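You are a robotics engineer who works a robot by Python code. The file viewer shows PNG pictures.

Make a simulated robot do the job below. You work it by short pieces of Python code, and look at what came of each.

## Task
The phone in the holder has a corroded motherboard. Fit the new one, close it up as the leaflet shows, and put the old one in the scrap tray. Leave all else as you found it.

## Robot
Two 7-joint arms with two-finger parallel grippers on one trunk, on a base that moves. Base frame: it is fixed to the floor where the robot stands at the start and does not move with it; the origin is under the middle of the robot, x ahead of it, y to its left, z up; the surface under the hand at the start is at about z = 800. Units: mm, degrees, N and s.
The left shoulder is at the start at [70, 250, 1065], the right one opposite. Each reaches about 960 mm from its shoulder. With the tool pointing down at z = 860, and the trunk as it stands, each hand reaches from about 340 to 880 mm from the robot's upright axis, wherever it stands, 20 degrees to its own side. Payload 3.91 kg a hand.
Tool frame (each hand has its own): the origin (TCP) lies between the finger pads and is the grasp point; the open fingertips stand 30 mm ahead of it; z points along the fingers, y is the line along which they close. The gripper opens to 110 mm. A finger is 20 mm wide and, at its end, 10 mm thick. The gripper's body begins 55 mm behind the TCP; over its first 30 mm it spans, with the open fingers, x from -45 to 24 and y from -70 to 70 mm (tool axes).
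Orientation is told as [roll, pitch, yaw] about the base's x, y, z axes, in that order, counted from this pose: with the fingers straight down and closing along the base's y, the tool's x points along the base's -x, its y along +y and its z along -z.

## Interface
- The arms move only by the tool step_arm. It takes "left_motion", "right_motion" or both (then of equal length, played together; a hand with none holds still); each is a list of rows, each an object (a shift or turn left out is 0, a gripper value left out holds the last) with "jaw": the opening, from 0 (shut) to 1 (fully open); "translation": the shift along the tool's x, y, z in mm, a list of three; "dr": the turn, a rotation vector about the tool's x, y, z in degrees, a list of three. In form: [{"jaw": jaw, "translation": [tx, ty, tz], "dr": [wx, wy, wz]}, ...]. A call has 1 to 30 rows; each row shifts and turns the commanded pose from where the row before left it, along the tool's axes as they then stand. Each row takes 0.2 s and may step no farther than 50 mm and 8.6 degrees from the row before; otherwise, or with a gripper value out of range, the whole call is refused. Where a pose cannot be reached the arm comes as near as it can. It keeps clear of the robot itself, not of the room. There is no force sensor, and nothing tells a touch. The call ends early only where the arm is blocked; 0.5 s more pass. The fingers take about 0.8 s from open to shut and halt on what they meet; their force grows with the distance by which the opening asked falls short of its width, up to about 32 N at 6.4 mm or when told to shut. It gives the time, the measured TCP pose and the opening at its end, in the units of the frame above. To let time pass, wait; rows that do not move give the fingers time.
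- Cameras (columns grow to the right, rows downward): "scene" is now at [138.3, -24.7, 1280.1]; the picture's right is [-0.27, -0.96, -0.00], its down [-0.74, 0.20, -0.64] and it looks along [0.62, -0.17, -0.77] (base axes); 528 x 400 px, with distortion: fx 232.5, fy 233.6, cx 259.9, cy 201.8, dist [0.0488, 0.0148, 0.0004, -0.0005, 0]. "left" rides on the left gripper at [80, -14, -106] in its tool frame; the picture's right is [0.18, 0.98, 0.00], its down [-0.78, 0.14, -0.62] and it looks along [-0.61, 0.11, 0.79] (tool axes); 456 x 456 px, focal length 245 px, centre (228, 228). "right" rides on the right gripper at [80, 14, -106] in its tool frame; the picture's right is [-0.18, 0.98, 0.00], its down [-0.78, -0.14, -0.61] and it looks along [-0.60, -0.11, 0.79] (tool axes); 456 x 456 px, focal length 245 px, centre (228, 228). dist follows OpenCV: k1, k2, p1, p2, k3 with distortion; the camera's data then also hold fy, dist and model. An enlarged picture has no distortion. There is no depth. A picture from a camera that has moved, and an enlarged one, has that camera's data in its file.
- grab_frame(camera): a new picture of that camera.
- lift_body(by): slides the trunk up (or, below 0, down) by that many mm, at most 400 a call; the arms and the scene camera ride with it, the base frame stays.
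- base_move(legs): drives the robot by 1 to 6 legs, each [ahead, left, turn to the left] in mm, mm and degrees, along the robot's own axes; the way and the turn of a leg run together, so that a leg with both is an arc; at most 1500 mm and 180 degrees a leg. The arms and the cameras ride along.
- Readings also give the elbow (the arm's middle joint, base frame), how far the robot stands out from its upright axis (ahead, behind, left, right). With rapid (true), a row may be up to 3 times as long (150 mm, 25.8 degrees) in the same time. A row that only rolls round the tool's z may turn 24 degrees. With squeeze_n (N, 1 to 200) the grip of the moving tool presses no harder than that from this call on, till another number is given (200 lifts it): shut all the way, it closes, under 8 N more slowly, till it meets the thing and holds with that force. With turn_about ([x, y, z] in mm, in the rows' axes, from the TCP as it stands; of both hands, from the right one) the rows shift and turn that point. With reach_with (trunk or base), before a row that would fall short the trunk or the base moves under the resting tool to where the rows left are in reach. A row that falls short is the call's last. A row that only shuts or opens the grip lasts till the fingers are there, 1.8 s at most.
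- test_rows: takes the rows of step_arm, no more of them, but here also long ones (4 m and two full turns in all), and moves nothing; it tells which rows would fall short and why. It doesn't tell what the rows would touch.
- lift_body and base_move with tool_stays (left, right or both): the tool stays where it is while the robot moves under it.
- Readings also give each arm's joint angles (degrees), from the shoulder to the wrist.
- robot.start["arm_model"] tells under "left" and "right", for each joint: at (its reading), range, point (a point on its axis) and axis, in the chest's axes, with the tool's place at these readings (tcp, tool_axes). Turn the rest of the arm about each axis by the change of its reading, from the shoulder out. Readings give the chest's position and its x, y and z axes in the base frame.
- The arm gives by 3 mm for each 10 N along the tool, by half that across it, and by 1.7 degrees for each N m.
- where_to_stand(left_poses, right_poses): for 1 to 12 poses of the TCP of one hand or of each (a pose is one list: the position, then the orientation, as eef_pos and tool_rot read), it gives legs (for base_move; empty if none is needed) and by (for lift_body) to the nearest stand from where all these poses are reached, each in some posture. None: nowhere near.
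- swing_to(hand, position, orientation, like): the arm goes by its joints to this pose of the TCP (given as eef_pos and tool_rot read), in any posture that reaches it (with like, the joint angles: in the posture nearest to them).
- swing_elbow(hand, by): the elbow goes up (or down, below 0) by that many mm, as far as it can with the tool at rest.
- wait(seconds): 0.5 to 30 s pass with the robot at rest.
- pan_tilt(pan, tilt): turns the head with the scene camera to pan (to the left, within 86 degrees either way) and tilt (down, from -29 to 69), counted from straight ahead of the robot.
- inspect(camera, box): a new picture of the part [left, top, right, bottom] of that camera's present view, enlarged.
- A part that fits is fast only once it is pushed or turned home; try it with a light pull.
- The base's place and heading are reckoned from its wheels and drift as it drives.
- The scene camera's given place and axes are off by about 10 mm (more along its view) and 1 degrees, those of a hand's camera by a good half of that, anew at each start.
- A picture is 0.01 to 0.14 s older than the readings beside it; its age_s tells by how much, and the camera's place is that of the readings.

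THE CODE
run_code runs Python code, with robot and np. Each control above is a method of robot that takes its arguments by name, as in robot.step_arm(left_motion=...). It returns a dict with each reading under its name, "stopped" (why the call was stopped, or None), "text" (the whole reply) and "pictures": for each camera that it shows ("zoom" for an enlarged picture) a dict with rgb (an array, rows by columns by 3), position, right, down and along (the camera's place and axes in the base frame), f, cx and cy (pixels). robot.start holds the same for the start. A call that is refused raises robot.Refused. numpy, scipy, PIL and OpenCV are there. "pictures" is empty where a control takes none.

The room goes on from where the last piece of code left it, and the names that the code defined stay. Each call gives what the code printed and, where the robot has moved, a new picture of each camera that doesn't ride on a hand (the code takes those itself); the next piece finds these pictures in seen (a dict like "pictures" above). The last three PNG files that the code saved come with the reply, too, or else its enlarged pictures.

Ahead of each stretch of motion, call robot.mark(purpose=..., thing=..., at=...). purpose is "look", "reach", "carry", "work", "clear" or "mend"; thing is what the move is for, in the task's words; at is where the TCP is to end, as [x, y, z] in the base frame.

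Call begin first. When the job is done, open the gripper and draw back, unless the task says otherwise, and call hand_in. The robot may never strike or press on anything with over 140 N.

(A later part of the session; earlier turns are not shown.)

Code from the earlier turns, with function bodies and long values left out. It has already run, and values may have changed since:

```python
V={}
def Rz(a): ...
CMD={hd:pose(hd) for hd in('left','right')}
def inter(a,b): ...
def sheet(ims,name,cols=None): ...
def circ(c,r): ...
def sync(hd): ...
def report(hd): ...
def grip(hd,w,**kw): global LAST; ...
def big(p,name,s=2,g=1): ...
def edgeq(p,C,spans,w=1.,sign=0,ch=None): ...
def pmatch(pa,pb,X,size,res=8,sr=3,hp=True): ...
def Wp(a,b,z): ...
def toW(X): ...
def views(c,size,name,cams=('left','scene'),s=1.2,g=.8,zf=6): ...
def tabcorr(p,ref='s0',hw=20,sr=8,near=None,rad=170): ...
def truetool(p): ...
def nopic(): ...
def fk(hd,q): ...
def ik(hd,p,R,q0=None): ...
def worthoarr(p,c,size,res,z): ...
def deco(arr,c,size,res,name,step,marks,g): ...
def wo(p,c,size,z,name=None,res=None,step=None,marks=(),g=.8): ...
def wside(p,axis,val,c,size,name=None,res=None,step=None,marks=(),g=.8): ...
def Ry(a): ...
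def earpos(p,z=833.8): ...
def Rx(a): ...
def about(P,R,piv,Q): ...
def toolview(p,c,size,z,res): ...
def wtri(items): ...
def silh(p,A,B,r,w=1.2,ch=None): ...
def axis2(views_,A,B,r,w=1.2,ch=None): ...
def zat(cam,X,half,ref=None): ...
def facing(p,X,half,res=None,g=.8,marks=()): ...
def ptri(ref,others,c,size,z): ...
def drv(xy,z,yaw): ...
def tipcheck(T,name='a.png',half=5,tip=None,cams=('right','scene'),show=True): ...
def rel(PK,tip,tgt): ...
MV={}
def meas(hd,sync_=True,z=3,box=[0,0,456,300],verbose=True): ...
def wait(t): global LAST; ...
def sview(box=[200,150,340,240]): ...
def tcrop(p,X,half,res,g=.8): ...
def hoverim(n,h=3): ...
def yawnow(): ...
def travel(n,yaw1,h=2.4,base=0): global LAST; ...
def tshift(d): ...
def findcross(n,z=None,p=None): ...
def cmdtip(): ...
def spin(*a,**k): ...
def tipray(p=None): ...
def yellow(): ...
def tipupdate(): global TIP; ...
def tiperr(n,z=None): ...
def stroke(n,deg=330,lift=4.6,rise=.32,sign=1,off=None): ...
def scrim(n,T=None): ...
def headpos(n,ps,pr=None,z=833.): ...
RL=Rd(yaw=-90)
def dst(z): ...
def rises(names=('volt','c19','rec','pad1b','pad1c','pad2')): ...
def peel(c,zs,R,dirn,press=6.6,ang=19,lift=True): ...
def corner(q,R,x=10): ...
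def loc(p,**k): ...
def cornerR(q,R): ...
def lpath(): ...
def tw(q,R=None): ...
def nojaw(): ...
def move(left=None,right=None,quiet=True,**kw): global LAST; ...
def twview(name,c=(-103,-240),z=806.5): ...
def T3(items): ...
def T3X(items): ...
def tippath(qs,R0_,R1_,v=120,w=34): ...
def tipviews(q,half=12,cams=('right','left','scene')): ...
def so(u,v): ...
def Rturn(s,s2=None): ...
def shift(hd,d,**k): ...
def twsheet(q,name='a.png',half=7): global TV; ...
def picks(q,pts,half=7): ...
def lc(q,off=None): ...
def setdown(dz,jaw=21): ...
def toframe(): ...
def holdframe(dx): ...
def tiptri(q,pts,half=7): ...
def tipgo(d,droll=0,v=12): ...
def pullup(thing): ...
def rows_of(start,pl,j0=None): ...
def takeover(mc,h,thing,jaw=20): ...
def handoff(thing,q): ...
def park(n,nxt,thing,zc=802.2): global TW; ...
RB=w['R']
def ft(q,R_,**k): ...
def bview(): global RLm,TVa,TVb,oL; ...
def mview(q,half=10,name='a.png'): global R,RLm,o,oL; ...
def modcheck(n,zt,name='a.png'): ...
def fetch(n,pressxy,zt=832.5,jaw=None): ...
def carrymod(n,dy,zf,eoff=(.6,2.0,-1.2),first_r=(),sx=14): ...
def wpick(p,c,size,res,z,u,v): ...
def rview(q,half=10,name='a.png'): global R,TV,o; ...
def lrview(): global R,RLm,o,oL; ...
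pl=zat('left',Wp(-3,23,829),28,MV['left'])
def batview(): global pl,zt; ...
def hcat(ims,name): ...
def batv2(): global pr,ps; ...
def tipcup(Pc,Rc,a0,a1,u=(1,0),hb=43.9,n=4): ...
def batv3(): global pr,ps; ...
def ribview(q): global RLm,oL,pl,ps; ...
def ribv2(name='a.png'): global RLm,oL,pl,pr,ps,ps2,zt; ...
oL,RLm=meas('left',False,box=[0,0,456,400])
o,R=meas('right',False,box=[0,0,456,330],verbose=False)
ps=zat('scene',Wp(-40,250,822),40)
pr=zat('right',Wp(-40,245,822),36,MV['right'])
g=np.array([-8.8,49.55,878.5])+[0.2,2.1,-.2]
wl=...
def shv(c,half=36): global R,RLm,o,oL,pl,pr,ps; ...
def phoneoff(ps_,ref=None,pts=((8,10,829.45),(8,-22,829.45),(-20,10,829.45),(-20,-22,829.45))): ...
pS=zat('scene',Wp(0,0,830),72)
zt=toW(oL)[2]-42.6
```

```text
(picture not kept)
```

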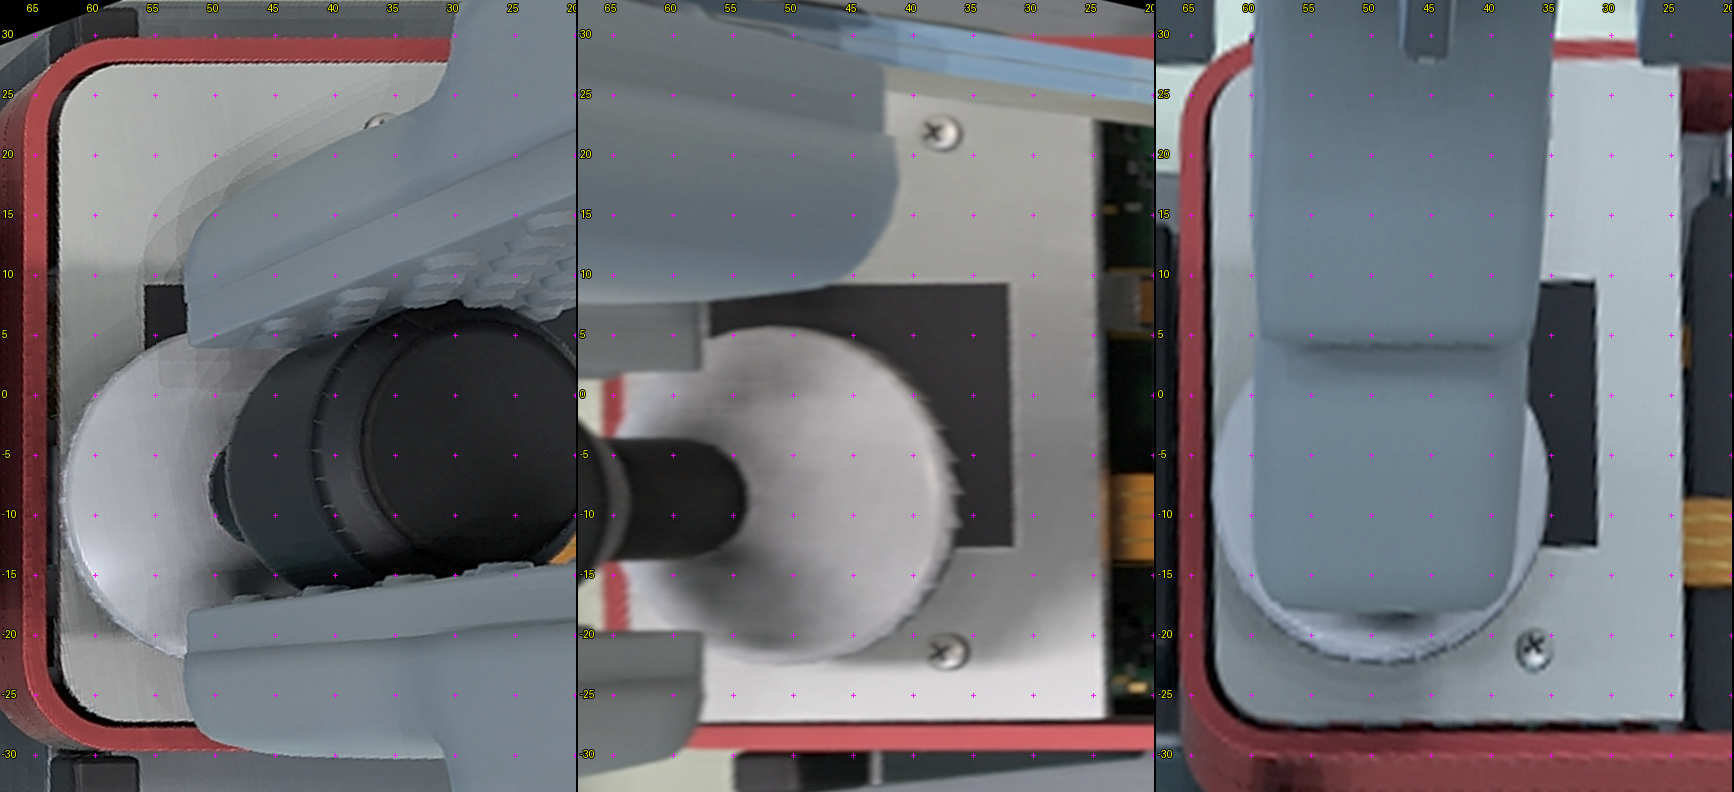

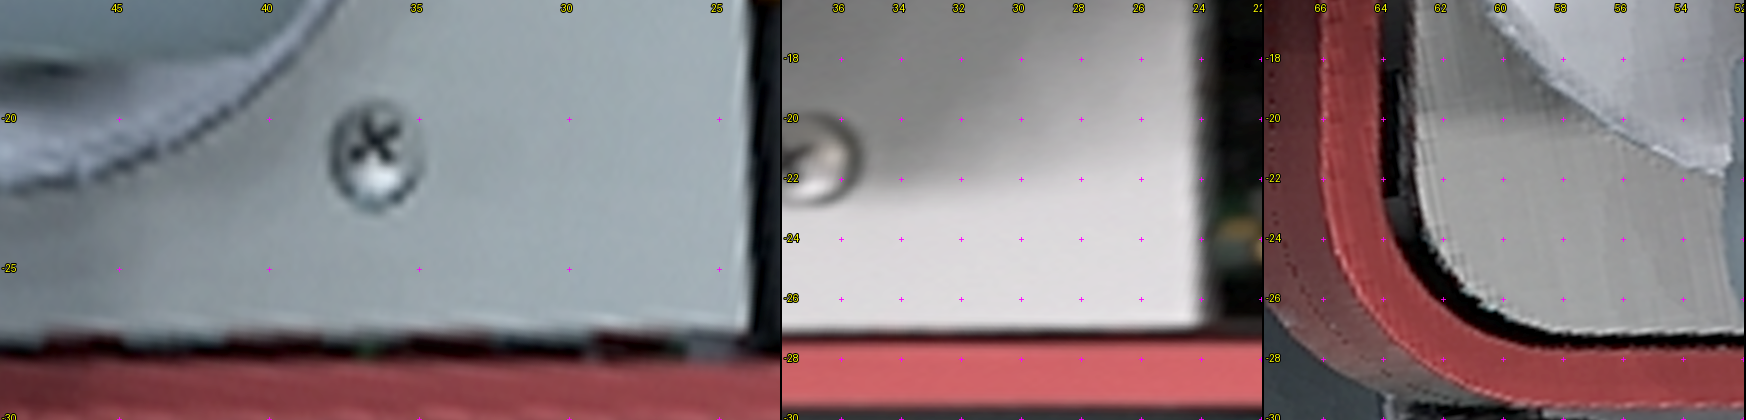

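```python
move(left=[shift('left',(-.1,.7,-.1),t=.2)])
def shv2(y0=44,sy=36):
    global zt
    shv((0,y0));zt=toW(oL)[2]-HB;print(zt)
    hcat([wo(p,(0,y0),(66,48),zt,res=12) for p in (pl,pr,ps)],'a.png')
HB=42.6
shv2()
hcat([wo(ps,(-23,36),(14,26),zt,res=30),wo(pr,(-23,30),(14,16),zt,res=30),wo(pl,(-23,60),(14,16),zt,res=30)],'b.png')
```

```text
meas left [ -8.77  49.95 875.03] err [ 0.48 -1.7  -0.17] [ 0.1  -0.23  0.12]
832.4347853665128
at 679 s; pictures: scene, z.png, a.png, b.png
```

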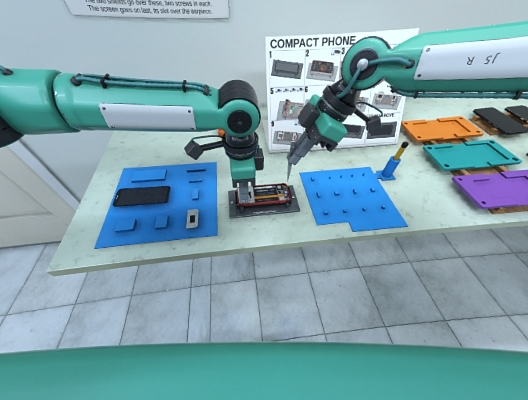

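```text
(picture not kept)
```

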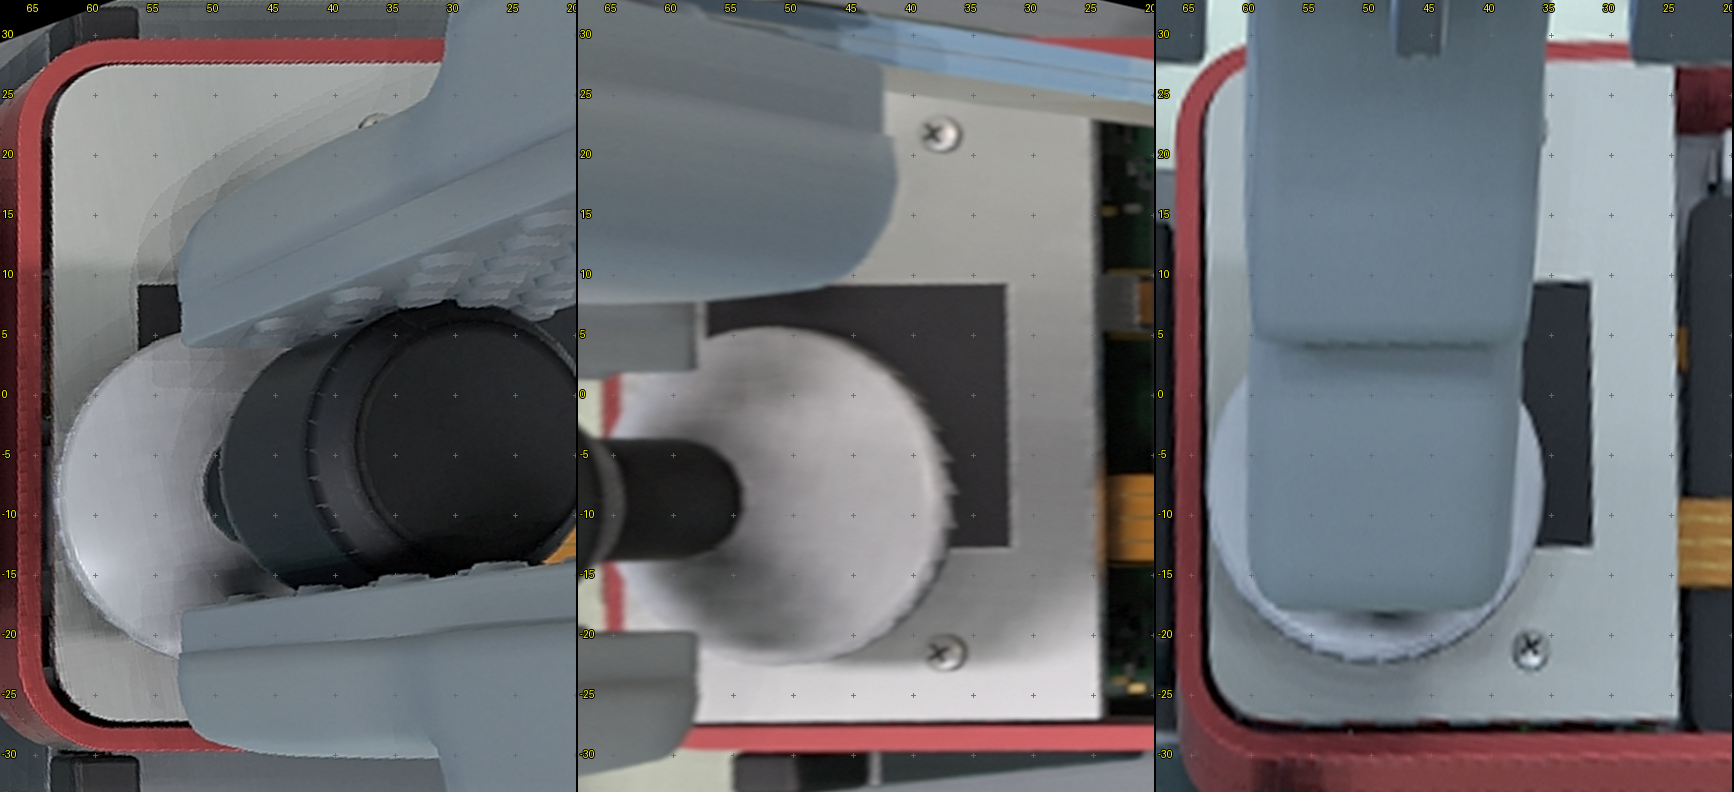

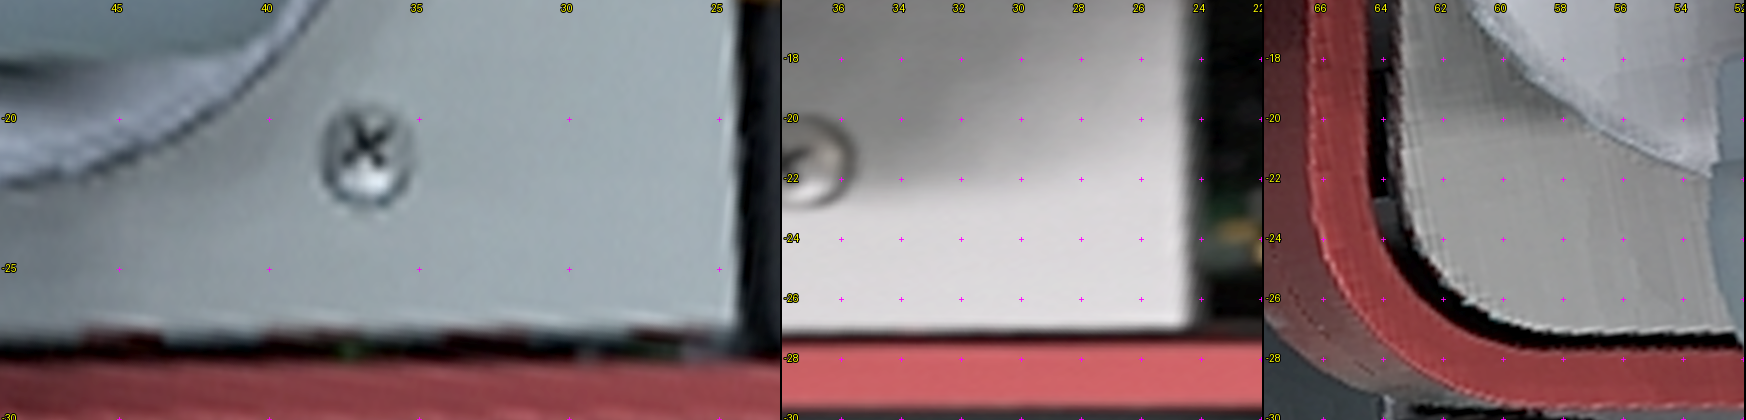

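```python
robot.mark(purpose='work',thing='upper shield',at=shift('left',(-.1,0,-4.2))['p'].tolist())
move(left=[shift('left',(-.1,0,-4.2),v=7)])
shv2()
hcat([wo(ps,(-23,36),(14,26),zt,res=30),wo(pr,(-23,30),(14,16),zt,res=30),wo(pl,(-23,60),(14,16),zt,res=30)],'b.png')
```

```text
meas left [ -8.78  50.23 873.04] err [ 0.57 -1.42  2.04] [-0.03 -0.24  0.09]
830.435409443536
at 680 s; pictures: scene, z.png, a.png, b.png
```

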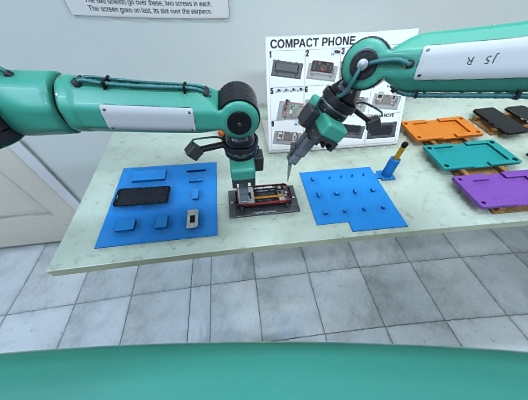

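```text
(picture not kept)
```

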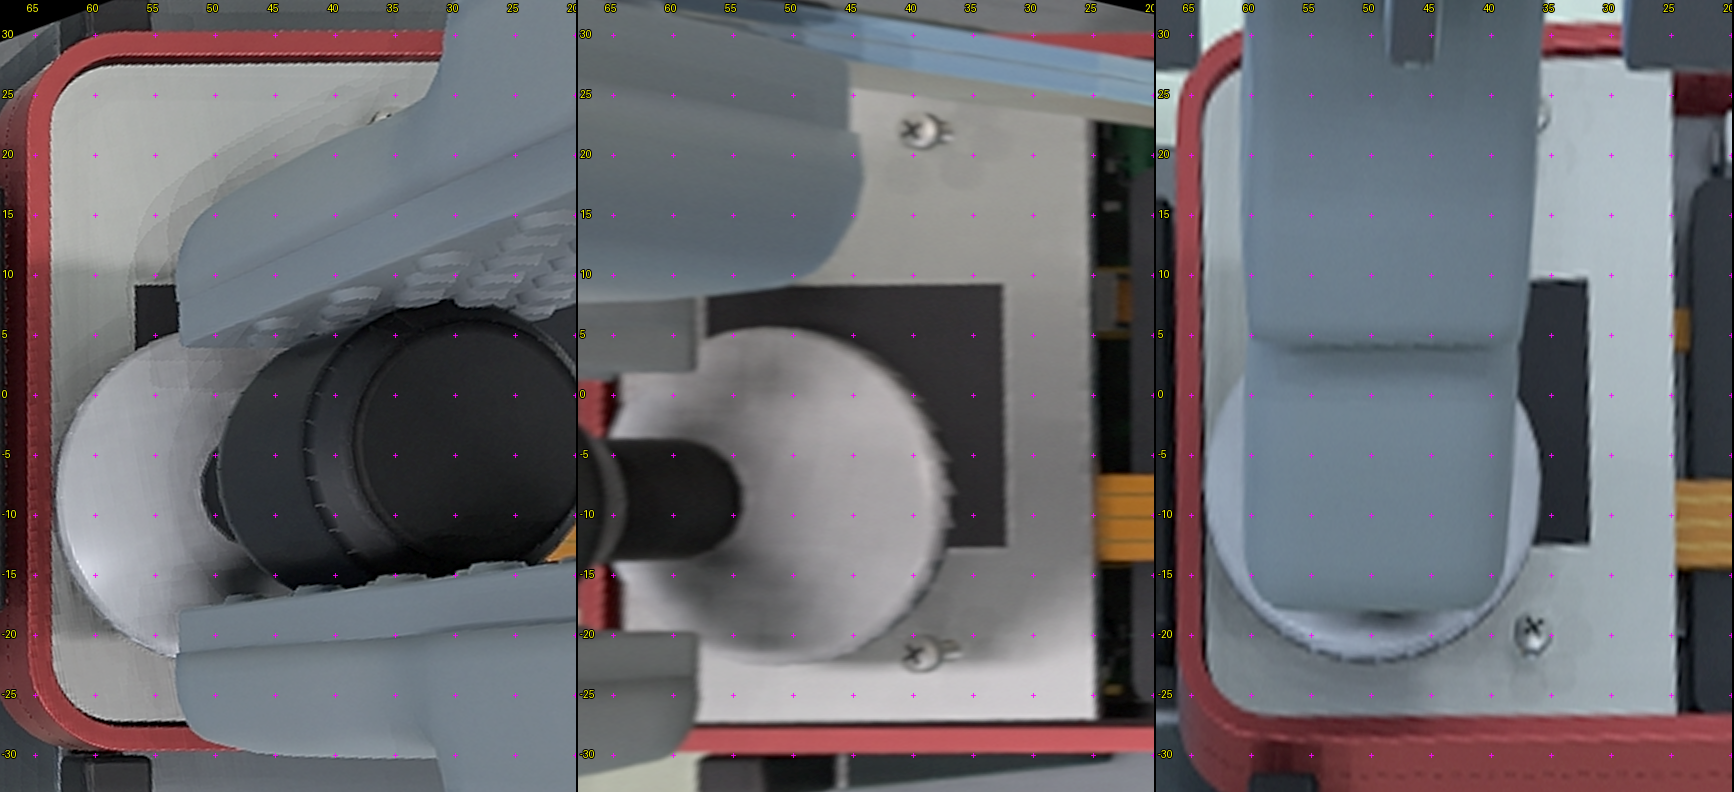

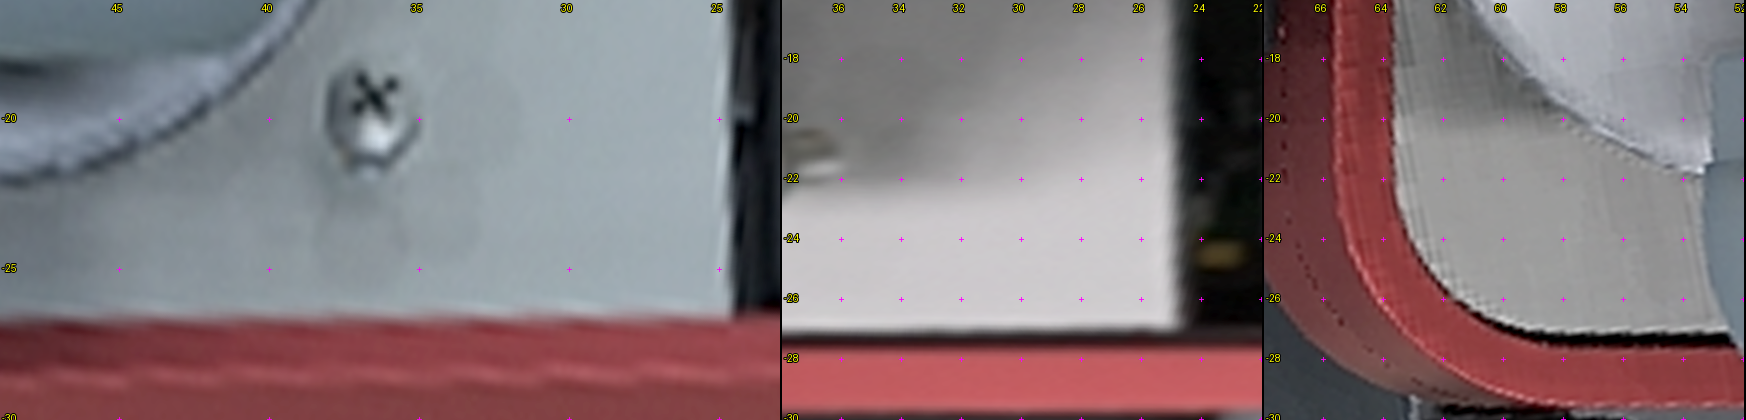

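```python
robot.mark(purpose='work',thing='suction cup: peel it off the upper shield',at=shift('left',(0,0,-5))['p'].tolist())
move(left=[shift('left',(0,0,-5.0),v=16)])
Pc,Rc=CMD['left']
tipcup(Pc,Rc,0,17,u=(1,0),hb=42.4)
shv((0,44))
hcat([wo(p,(0,44),(66,48),830.8,res=12) for p in (pl,pr,ps)],'a.png')
hcat([facing(pr,Wp(0,40,833),32,res=13)[0]],'b.png')
```

```text
meas left [  4.11  50.19 873.83] err [ 0.5  -1.46  5.88] [-0.24 -0.46 -0.07]
at 683 s; pictures: scene, z.png, a.png, b.png
```

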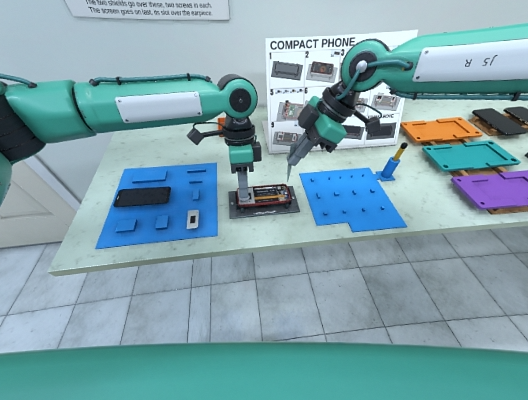

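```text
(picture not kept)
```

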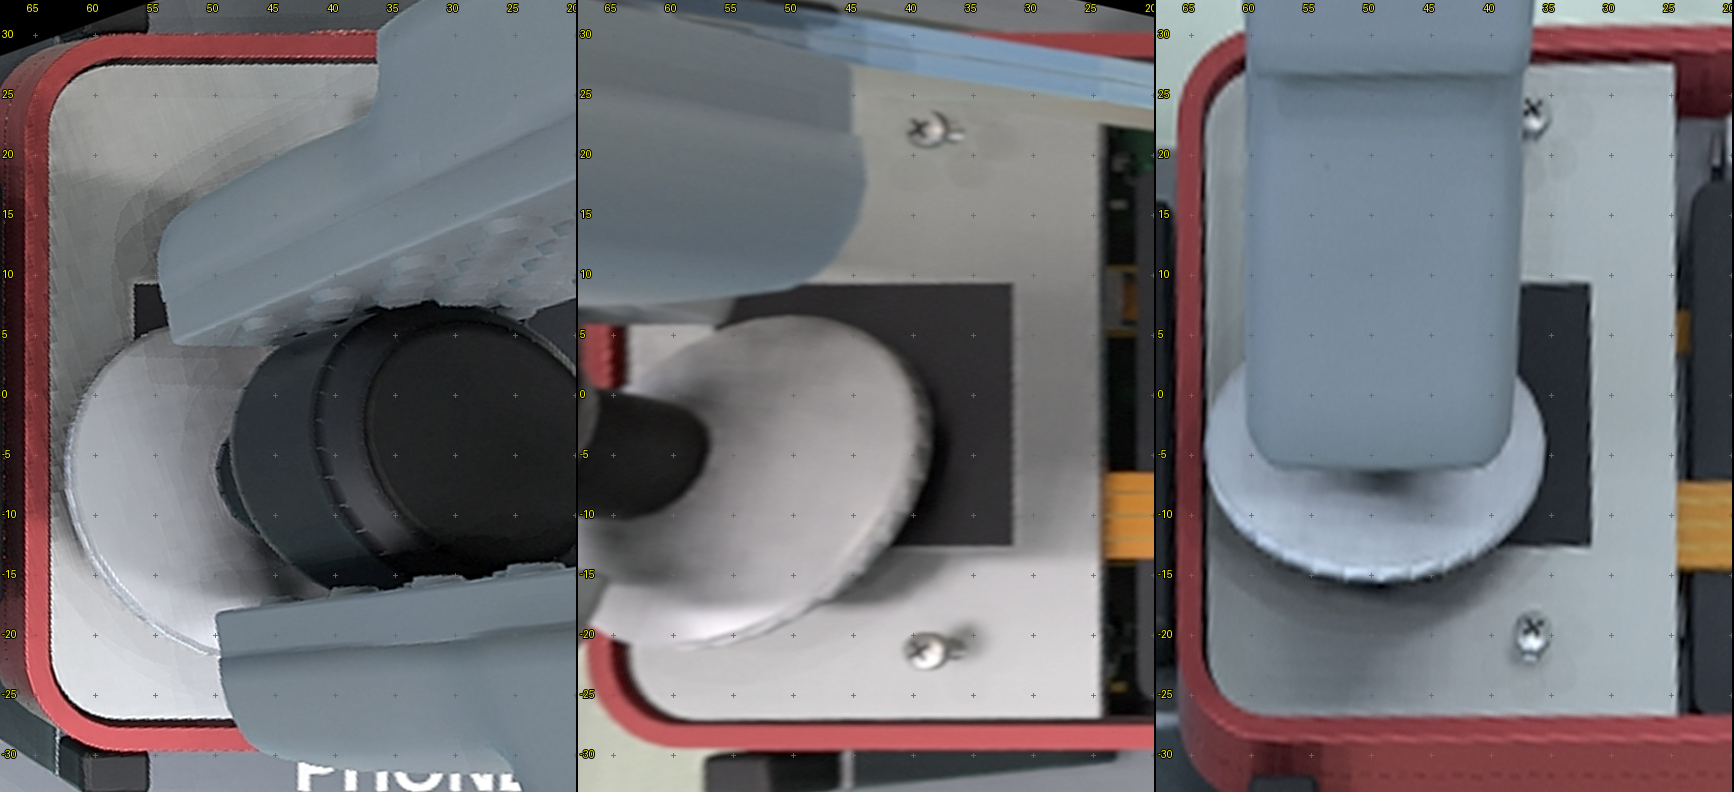

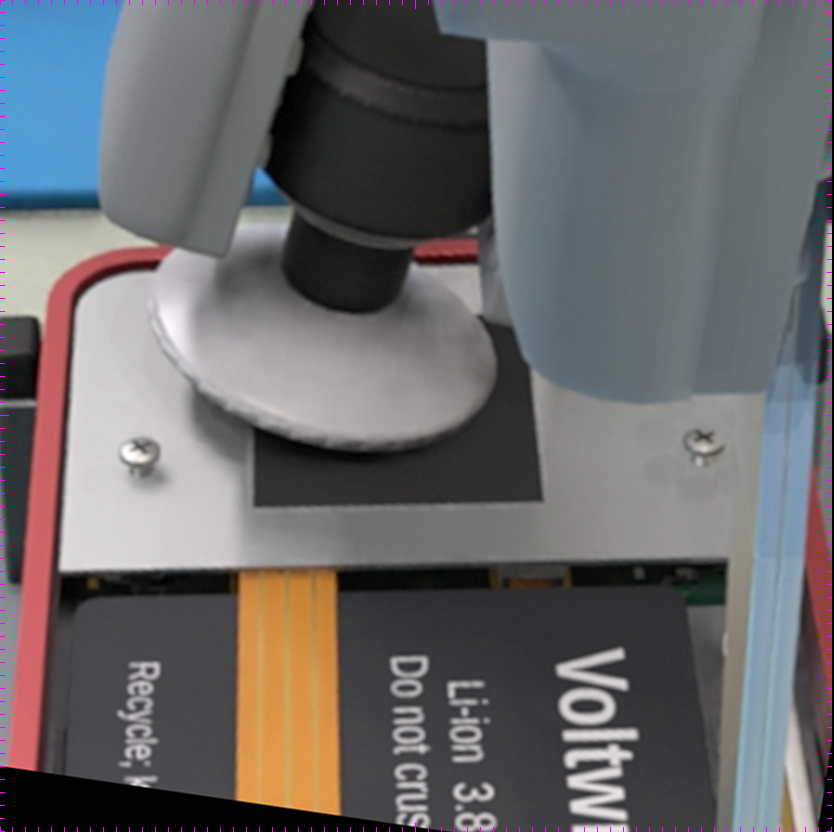

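```python
robot.mark(purpose='clear',thing='suction cup',at=shift('left',(0,0,18))['p'].tolist())
move(left=[shift('left',(0,0,17),v=35)])
shv((0,44))
hcat([facing(pr,Wp(0,40,836),32,res=11)[0],facing(ps,Wp(0,40,836),32,res=11)[0]],'b.png')
```

```text
meas left [  4.38  50.8  885.48] err [ 0.77 -0.85  0.53] [ 0.06  0.   -0.04]
at 684 s; pictures: scene, z.png, b.png
```

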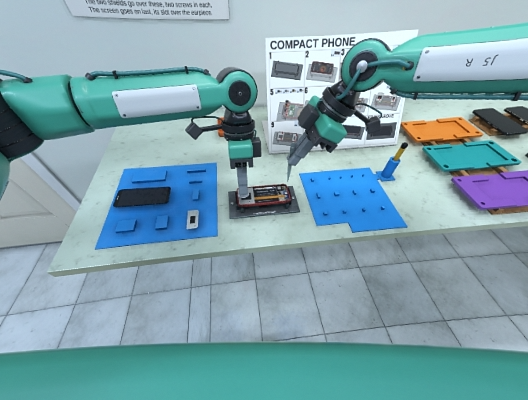

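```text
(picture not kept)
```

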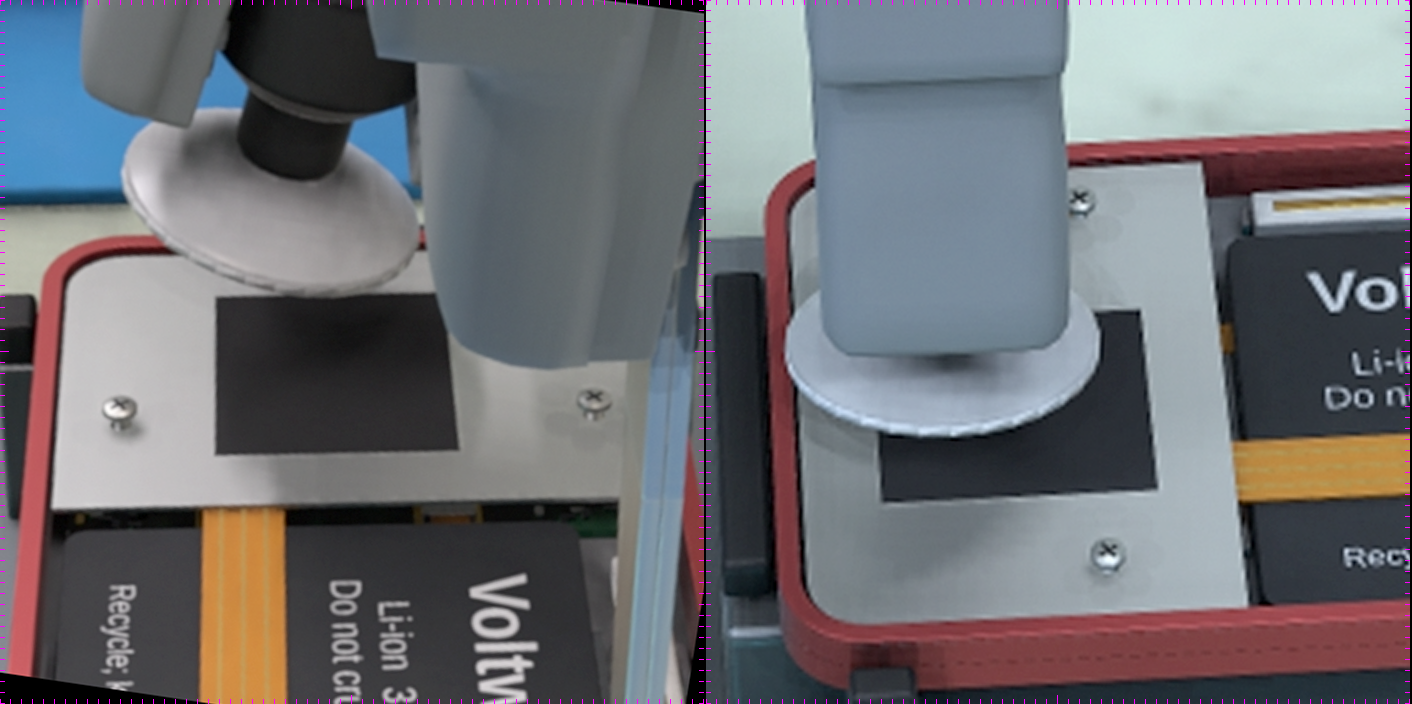

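```python
g=np.array([-45.8,177.45,858.5])+[0,2.2,0]
wl=[dict(p=Wp(-14,95,890),R=Ry(8)@RL,v=110),dict(p=Wp(g[0]+2,g[1]-10,878),R=RL,v=130),dict(p=Wp(g[0],g[1],868),v=60),dict(p=Wp(*g),v=30)]
robot.mark(purpose='reach',thing='lower shield',at=wl[-1]['p'].tolist())
move(left=wl)
oL,RLm=meas('left',False,box=[0,0,456,400]);o,R=meas('right',False,box=[0,0,456,330],verbose=False)
sview([100,130,260,250]);q=Wp(-41,177,812);ps=zat('scene',q,36);ps['delta']=MV['scene']['delta'];pr=zat('right',q,36,MV['right']);pl=zat('left',q,36,MV['left']);nopic()
zt=toW(oL)[2]-42.2
hcat([wo(p,(-41,177),(64,44),810.35,res=12) for p in (pl,ps,pr)],'a.png')
hcat([wo(p,(-41,177),(64,44),zt,res=12) for p in (pl,ps,pr)],'b.png')
```

```text
meas left [-45.33 178.59 858.85] err [ 0.47 -1.06  0.35] [-0.01 -0.12  0.02]
at 687 s; pictures: scene, z.png, a.png, b.png
```

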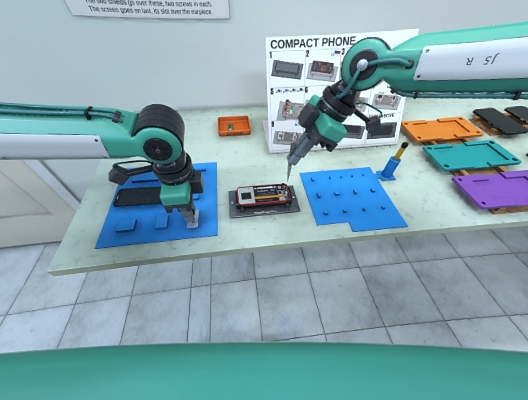

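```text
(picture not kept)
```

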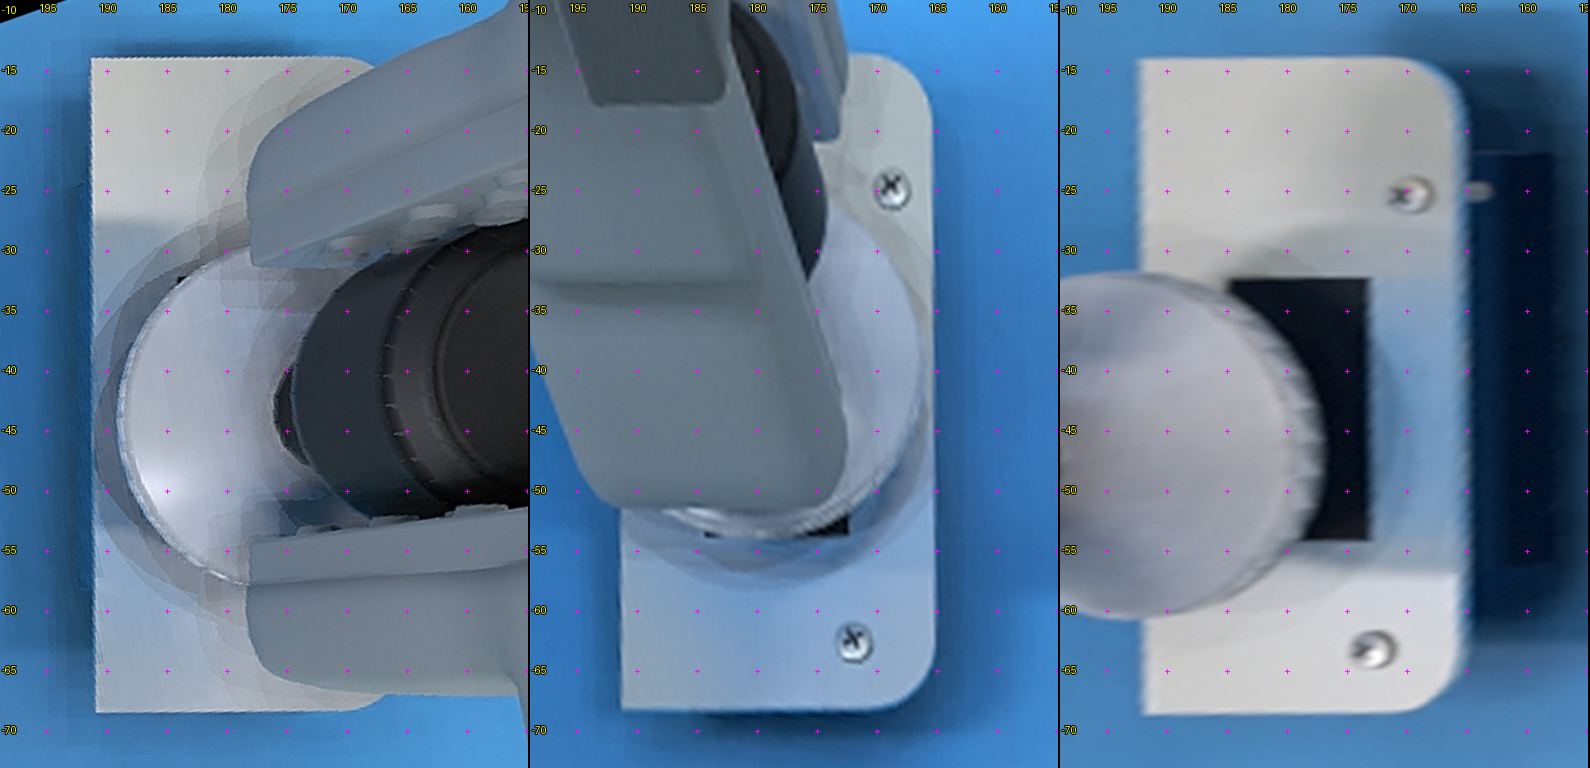

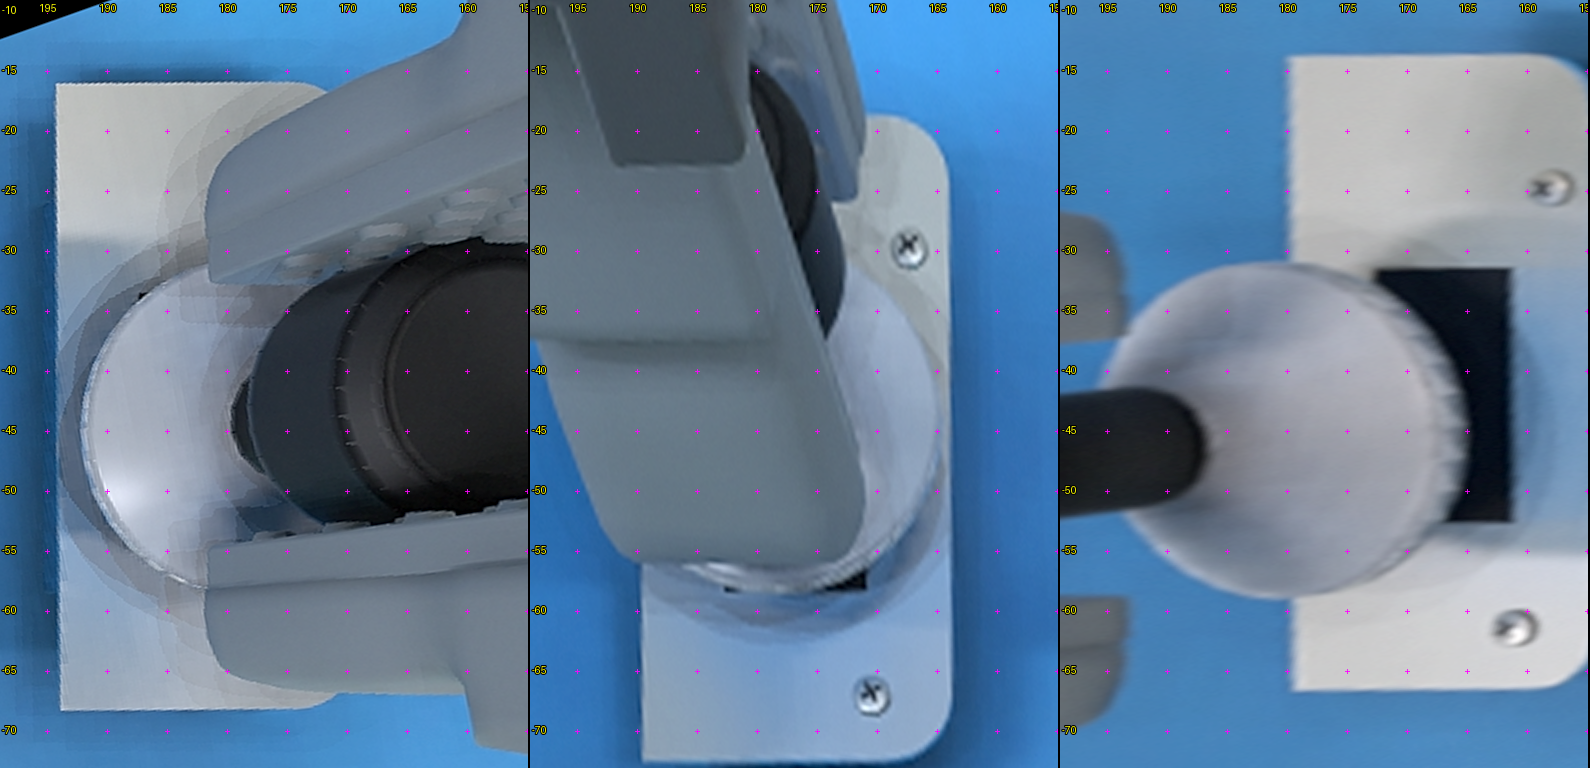

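```python
robot.mark(purpose='work',thing='suction cup onto the lower shield',at=shift('left',(-1.2,-.3,-10))['p'].tolist())
move(left=[shift('left',(-1.2,-.3,-4),v=20),shift('left',(-1.2,-.3,-10.2),v=13)])
oL,RLm=meas('left',False,box=[0,0,456,400]);pl=zat('left',Wp(-41,177,812),36,MV['left']);im0=wo(pl,(-41,177),(64,44),810.35,res=12)
robot.mark(purpose='carry',thing='lower shield',at=shift('left',(0,0,16))['p'].tolist())
move(left=[shift('left',(0,0,16),v=25)])
oL,RLm=meas('left',False,box=[0,0,456,400]);o,R=meas('right',False,box=[0,0,456,330],verbose=False)
sview([100,130,260,250]);q=Wp(-41,177,822);ps=zat('scene',q,36);ps['delta']=MV['scene']['delta'];pr=zat('right',q,36,MV['right']);pl=zat('left',q,36,MV['left']);nopic()
zt=toW(oL)[2]-42.2
hcat([im0,wo(pl,(-41,177),(64,44),zt,res=12),facing(pr,q,32,res=12)[0]],'a.png')
```

```text
meas left [-46.19 178.49 852.54] err [ 0.81 -0.86  4.24] [ 0.1  -0.26  0.06]
meas left [-46.   178.7  864.47] err [ 1.   -0.65  0.17] [-0.02 -0.13  0.02]
at 689 s; pictures: scene, z.png, a.png
```

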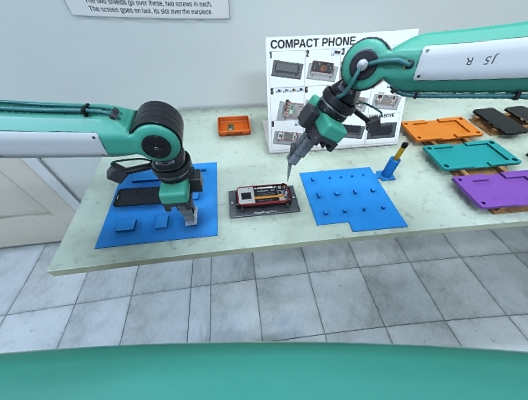

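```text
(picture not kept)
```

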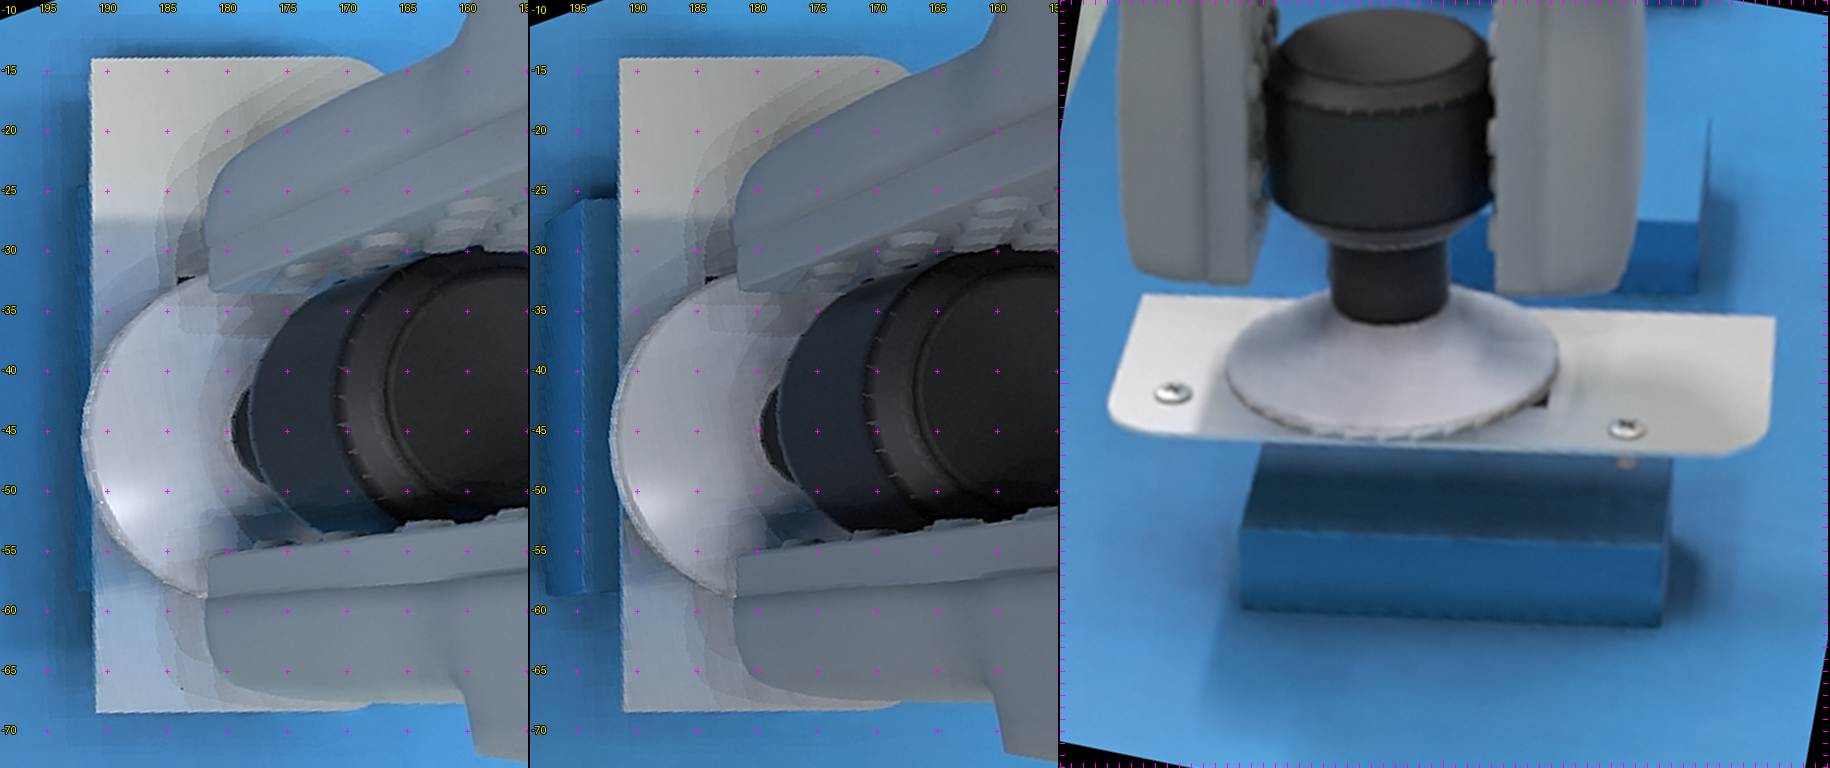

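```python
g=np.array([-4.9,-49.7,879.0])+[-.3,1.0,-.3]
wl=[dict(p=Wp(-42,160,886),v=100),dict(p=Wp(g[0]-12,g[1]+110,898),v=170),dict(p=Wp(g[0],g[1]+8,894),v=150),dict(p=Wp(g[0],g[1],887),v=45),dict(p=Wp(*g),v=20)]
wr=[dict(**tw((16,-150,858),RB),v=110)]
robot.mark(purpose='carry',thing='lower shield',at=wl[-1]['p'].tolist())
move(left=wl,right=wr)
HB=42.5
shv2(-50)
hcat([wo(p,(0,-50),(66,48),831.8,res=12) for p in (pl,pr,ps)],'b.png')
pS=zat('scene',Wp(0,0,830),72);pS['delta']=MV['scene']['delta'];nopic();print(phoneoff(pS,pts=((8,10,829.45),(-20,10,829.45))),phoneoff(MV['left'],V['r_open2'],pts=((8,10,829.45),(-20,10,829.45))))
```

```text
meas left [ -4.71 -50.7  879.23] err [ 0.49 -2.    0.53] [ 0.05 -0.18  0.  ]
836.7333122592428
[[ 0.16  0.01  0.99]
 [ 0.15 -0.04  0.97]] [[ 0.2  -0.06  0.98]
 [ 0.3  -0.13  0.94]]
at 693 s; pictures: scene, a.png, b.png, z.png
```

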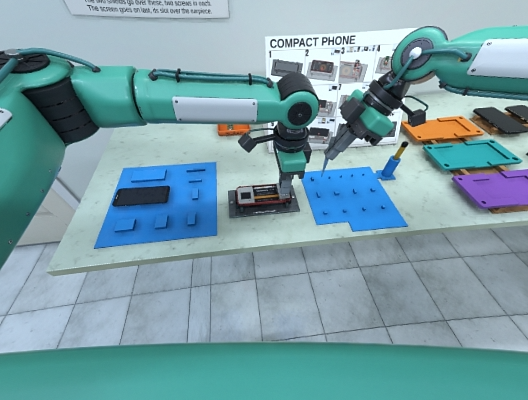

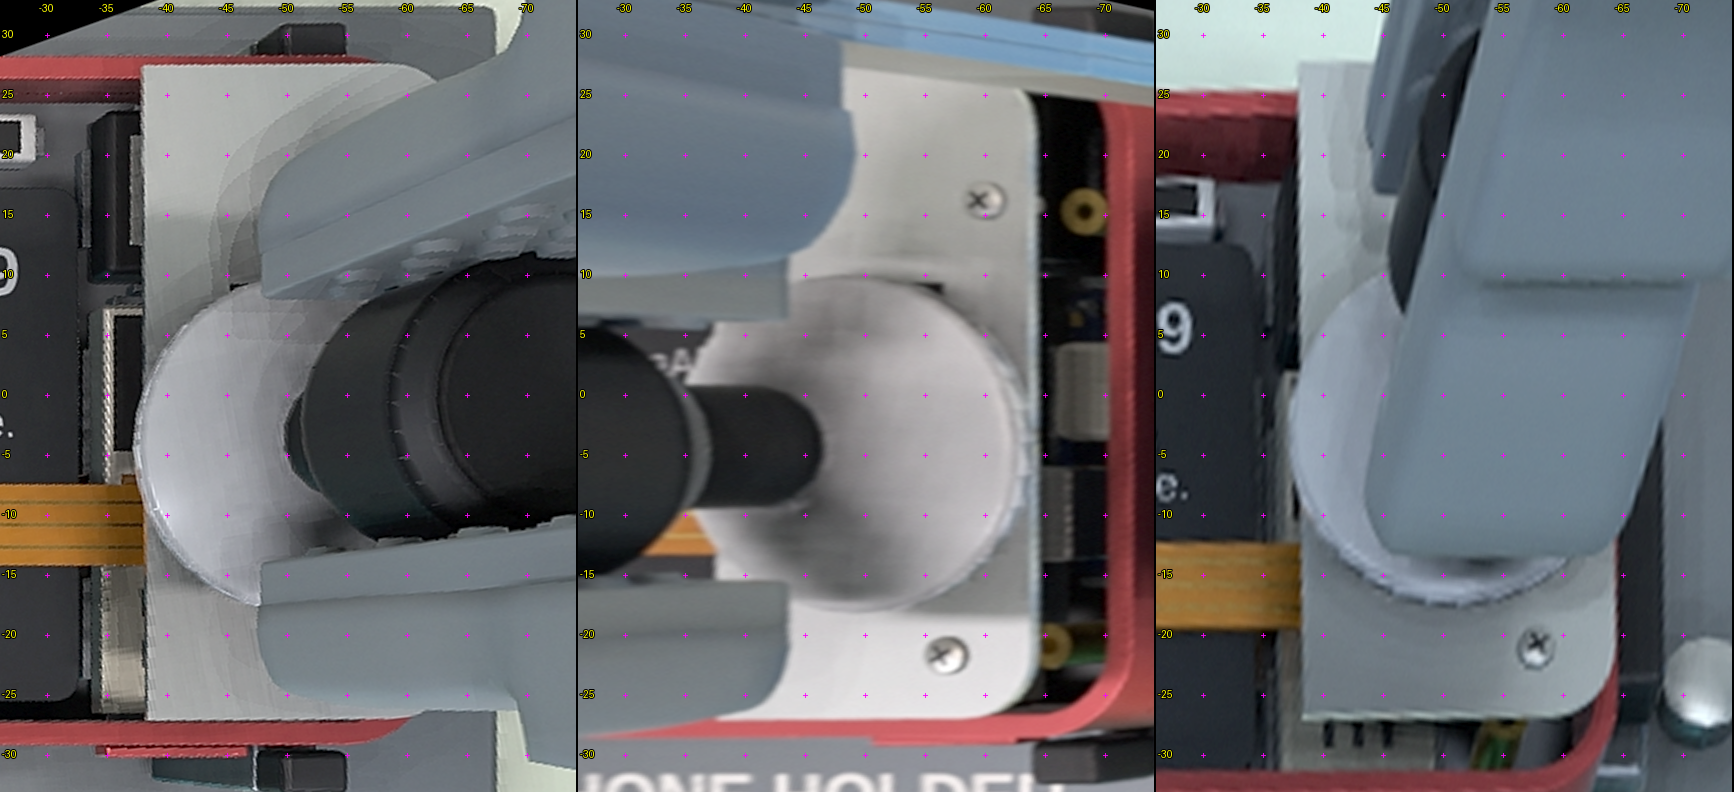

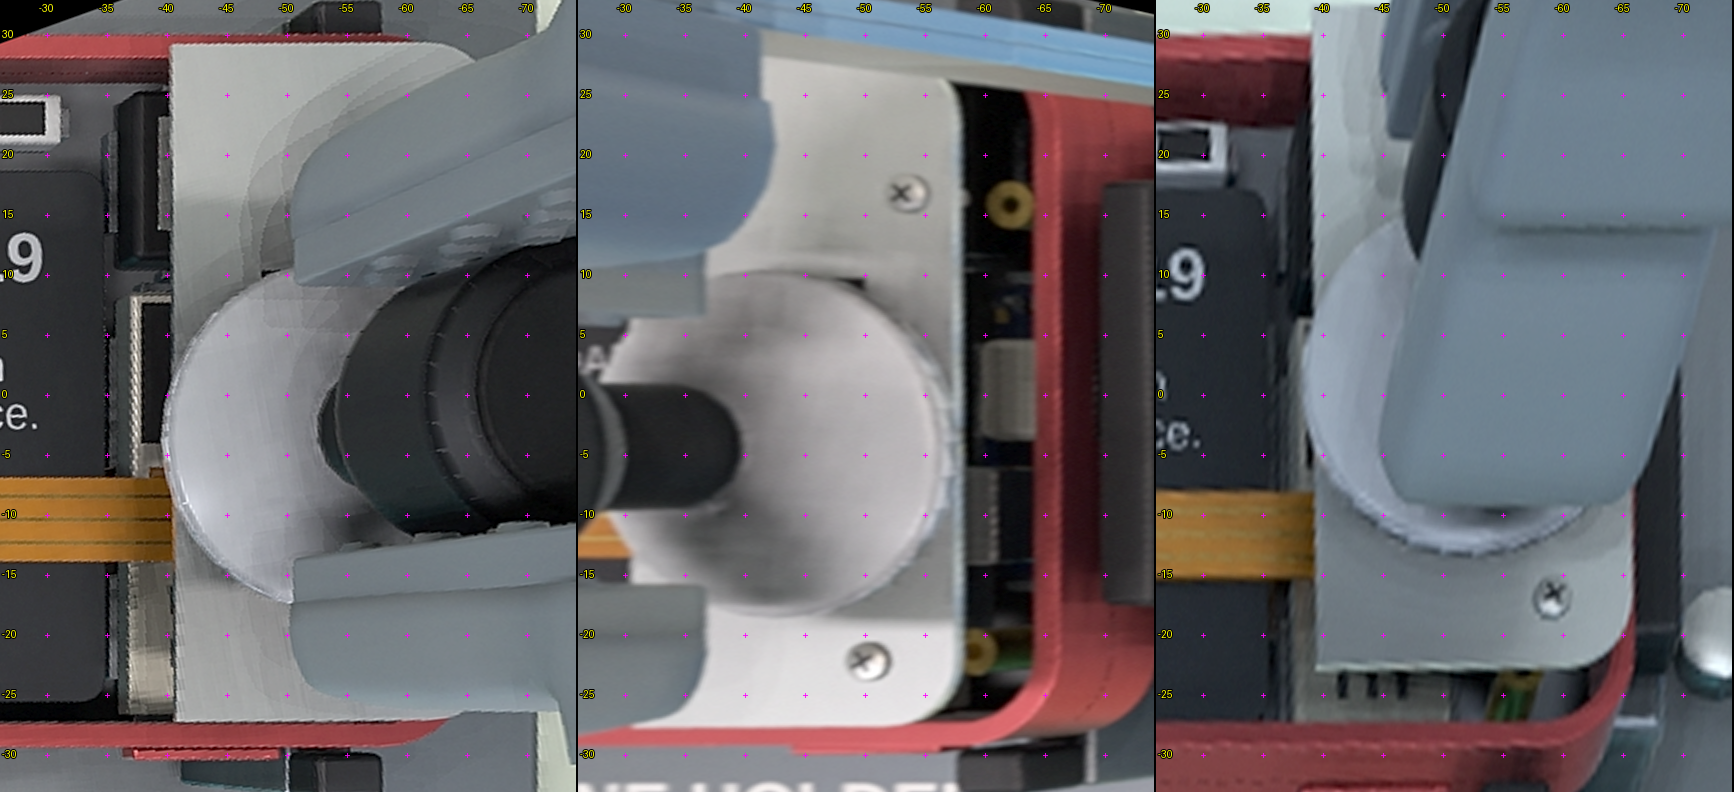

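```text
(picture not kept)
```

```python
robot.mark(purpose='carry',thing='lower shield',at=shift('left',(0,.8,-1.8))['p'].tolist())
move(left=[shift('left',(0,.8,-1.8),v=7)])
shv2(-50)
hcat([facing(pr,Wp(15.7,-60,832),7,res=36)[0],facing(pr,Wp(-21.4,-57,832),7,res=36)[0],facing(ps,Wp(-21.4,-57,833),7,res=36)[0]],'b.png')
```

```text
meas left [ -4.7  -50.63 878.25] err [ 0.5  -2.73  1.35] [ 0.08 -0.17 -0.  ]
835.7516436305995
at 693 s; pictures: scene, z.png, a.png, b.png
```

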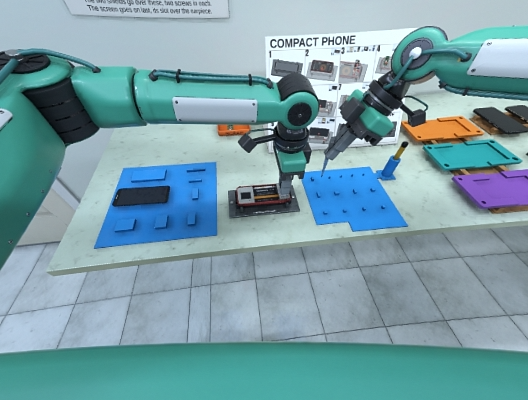

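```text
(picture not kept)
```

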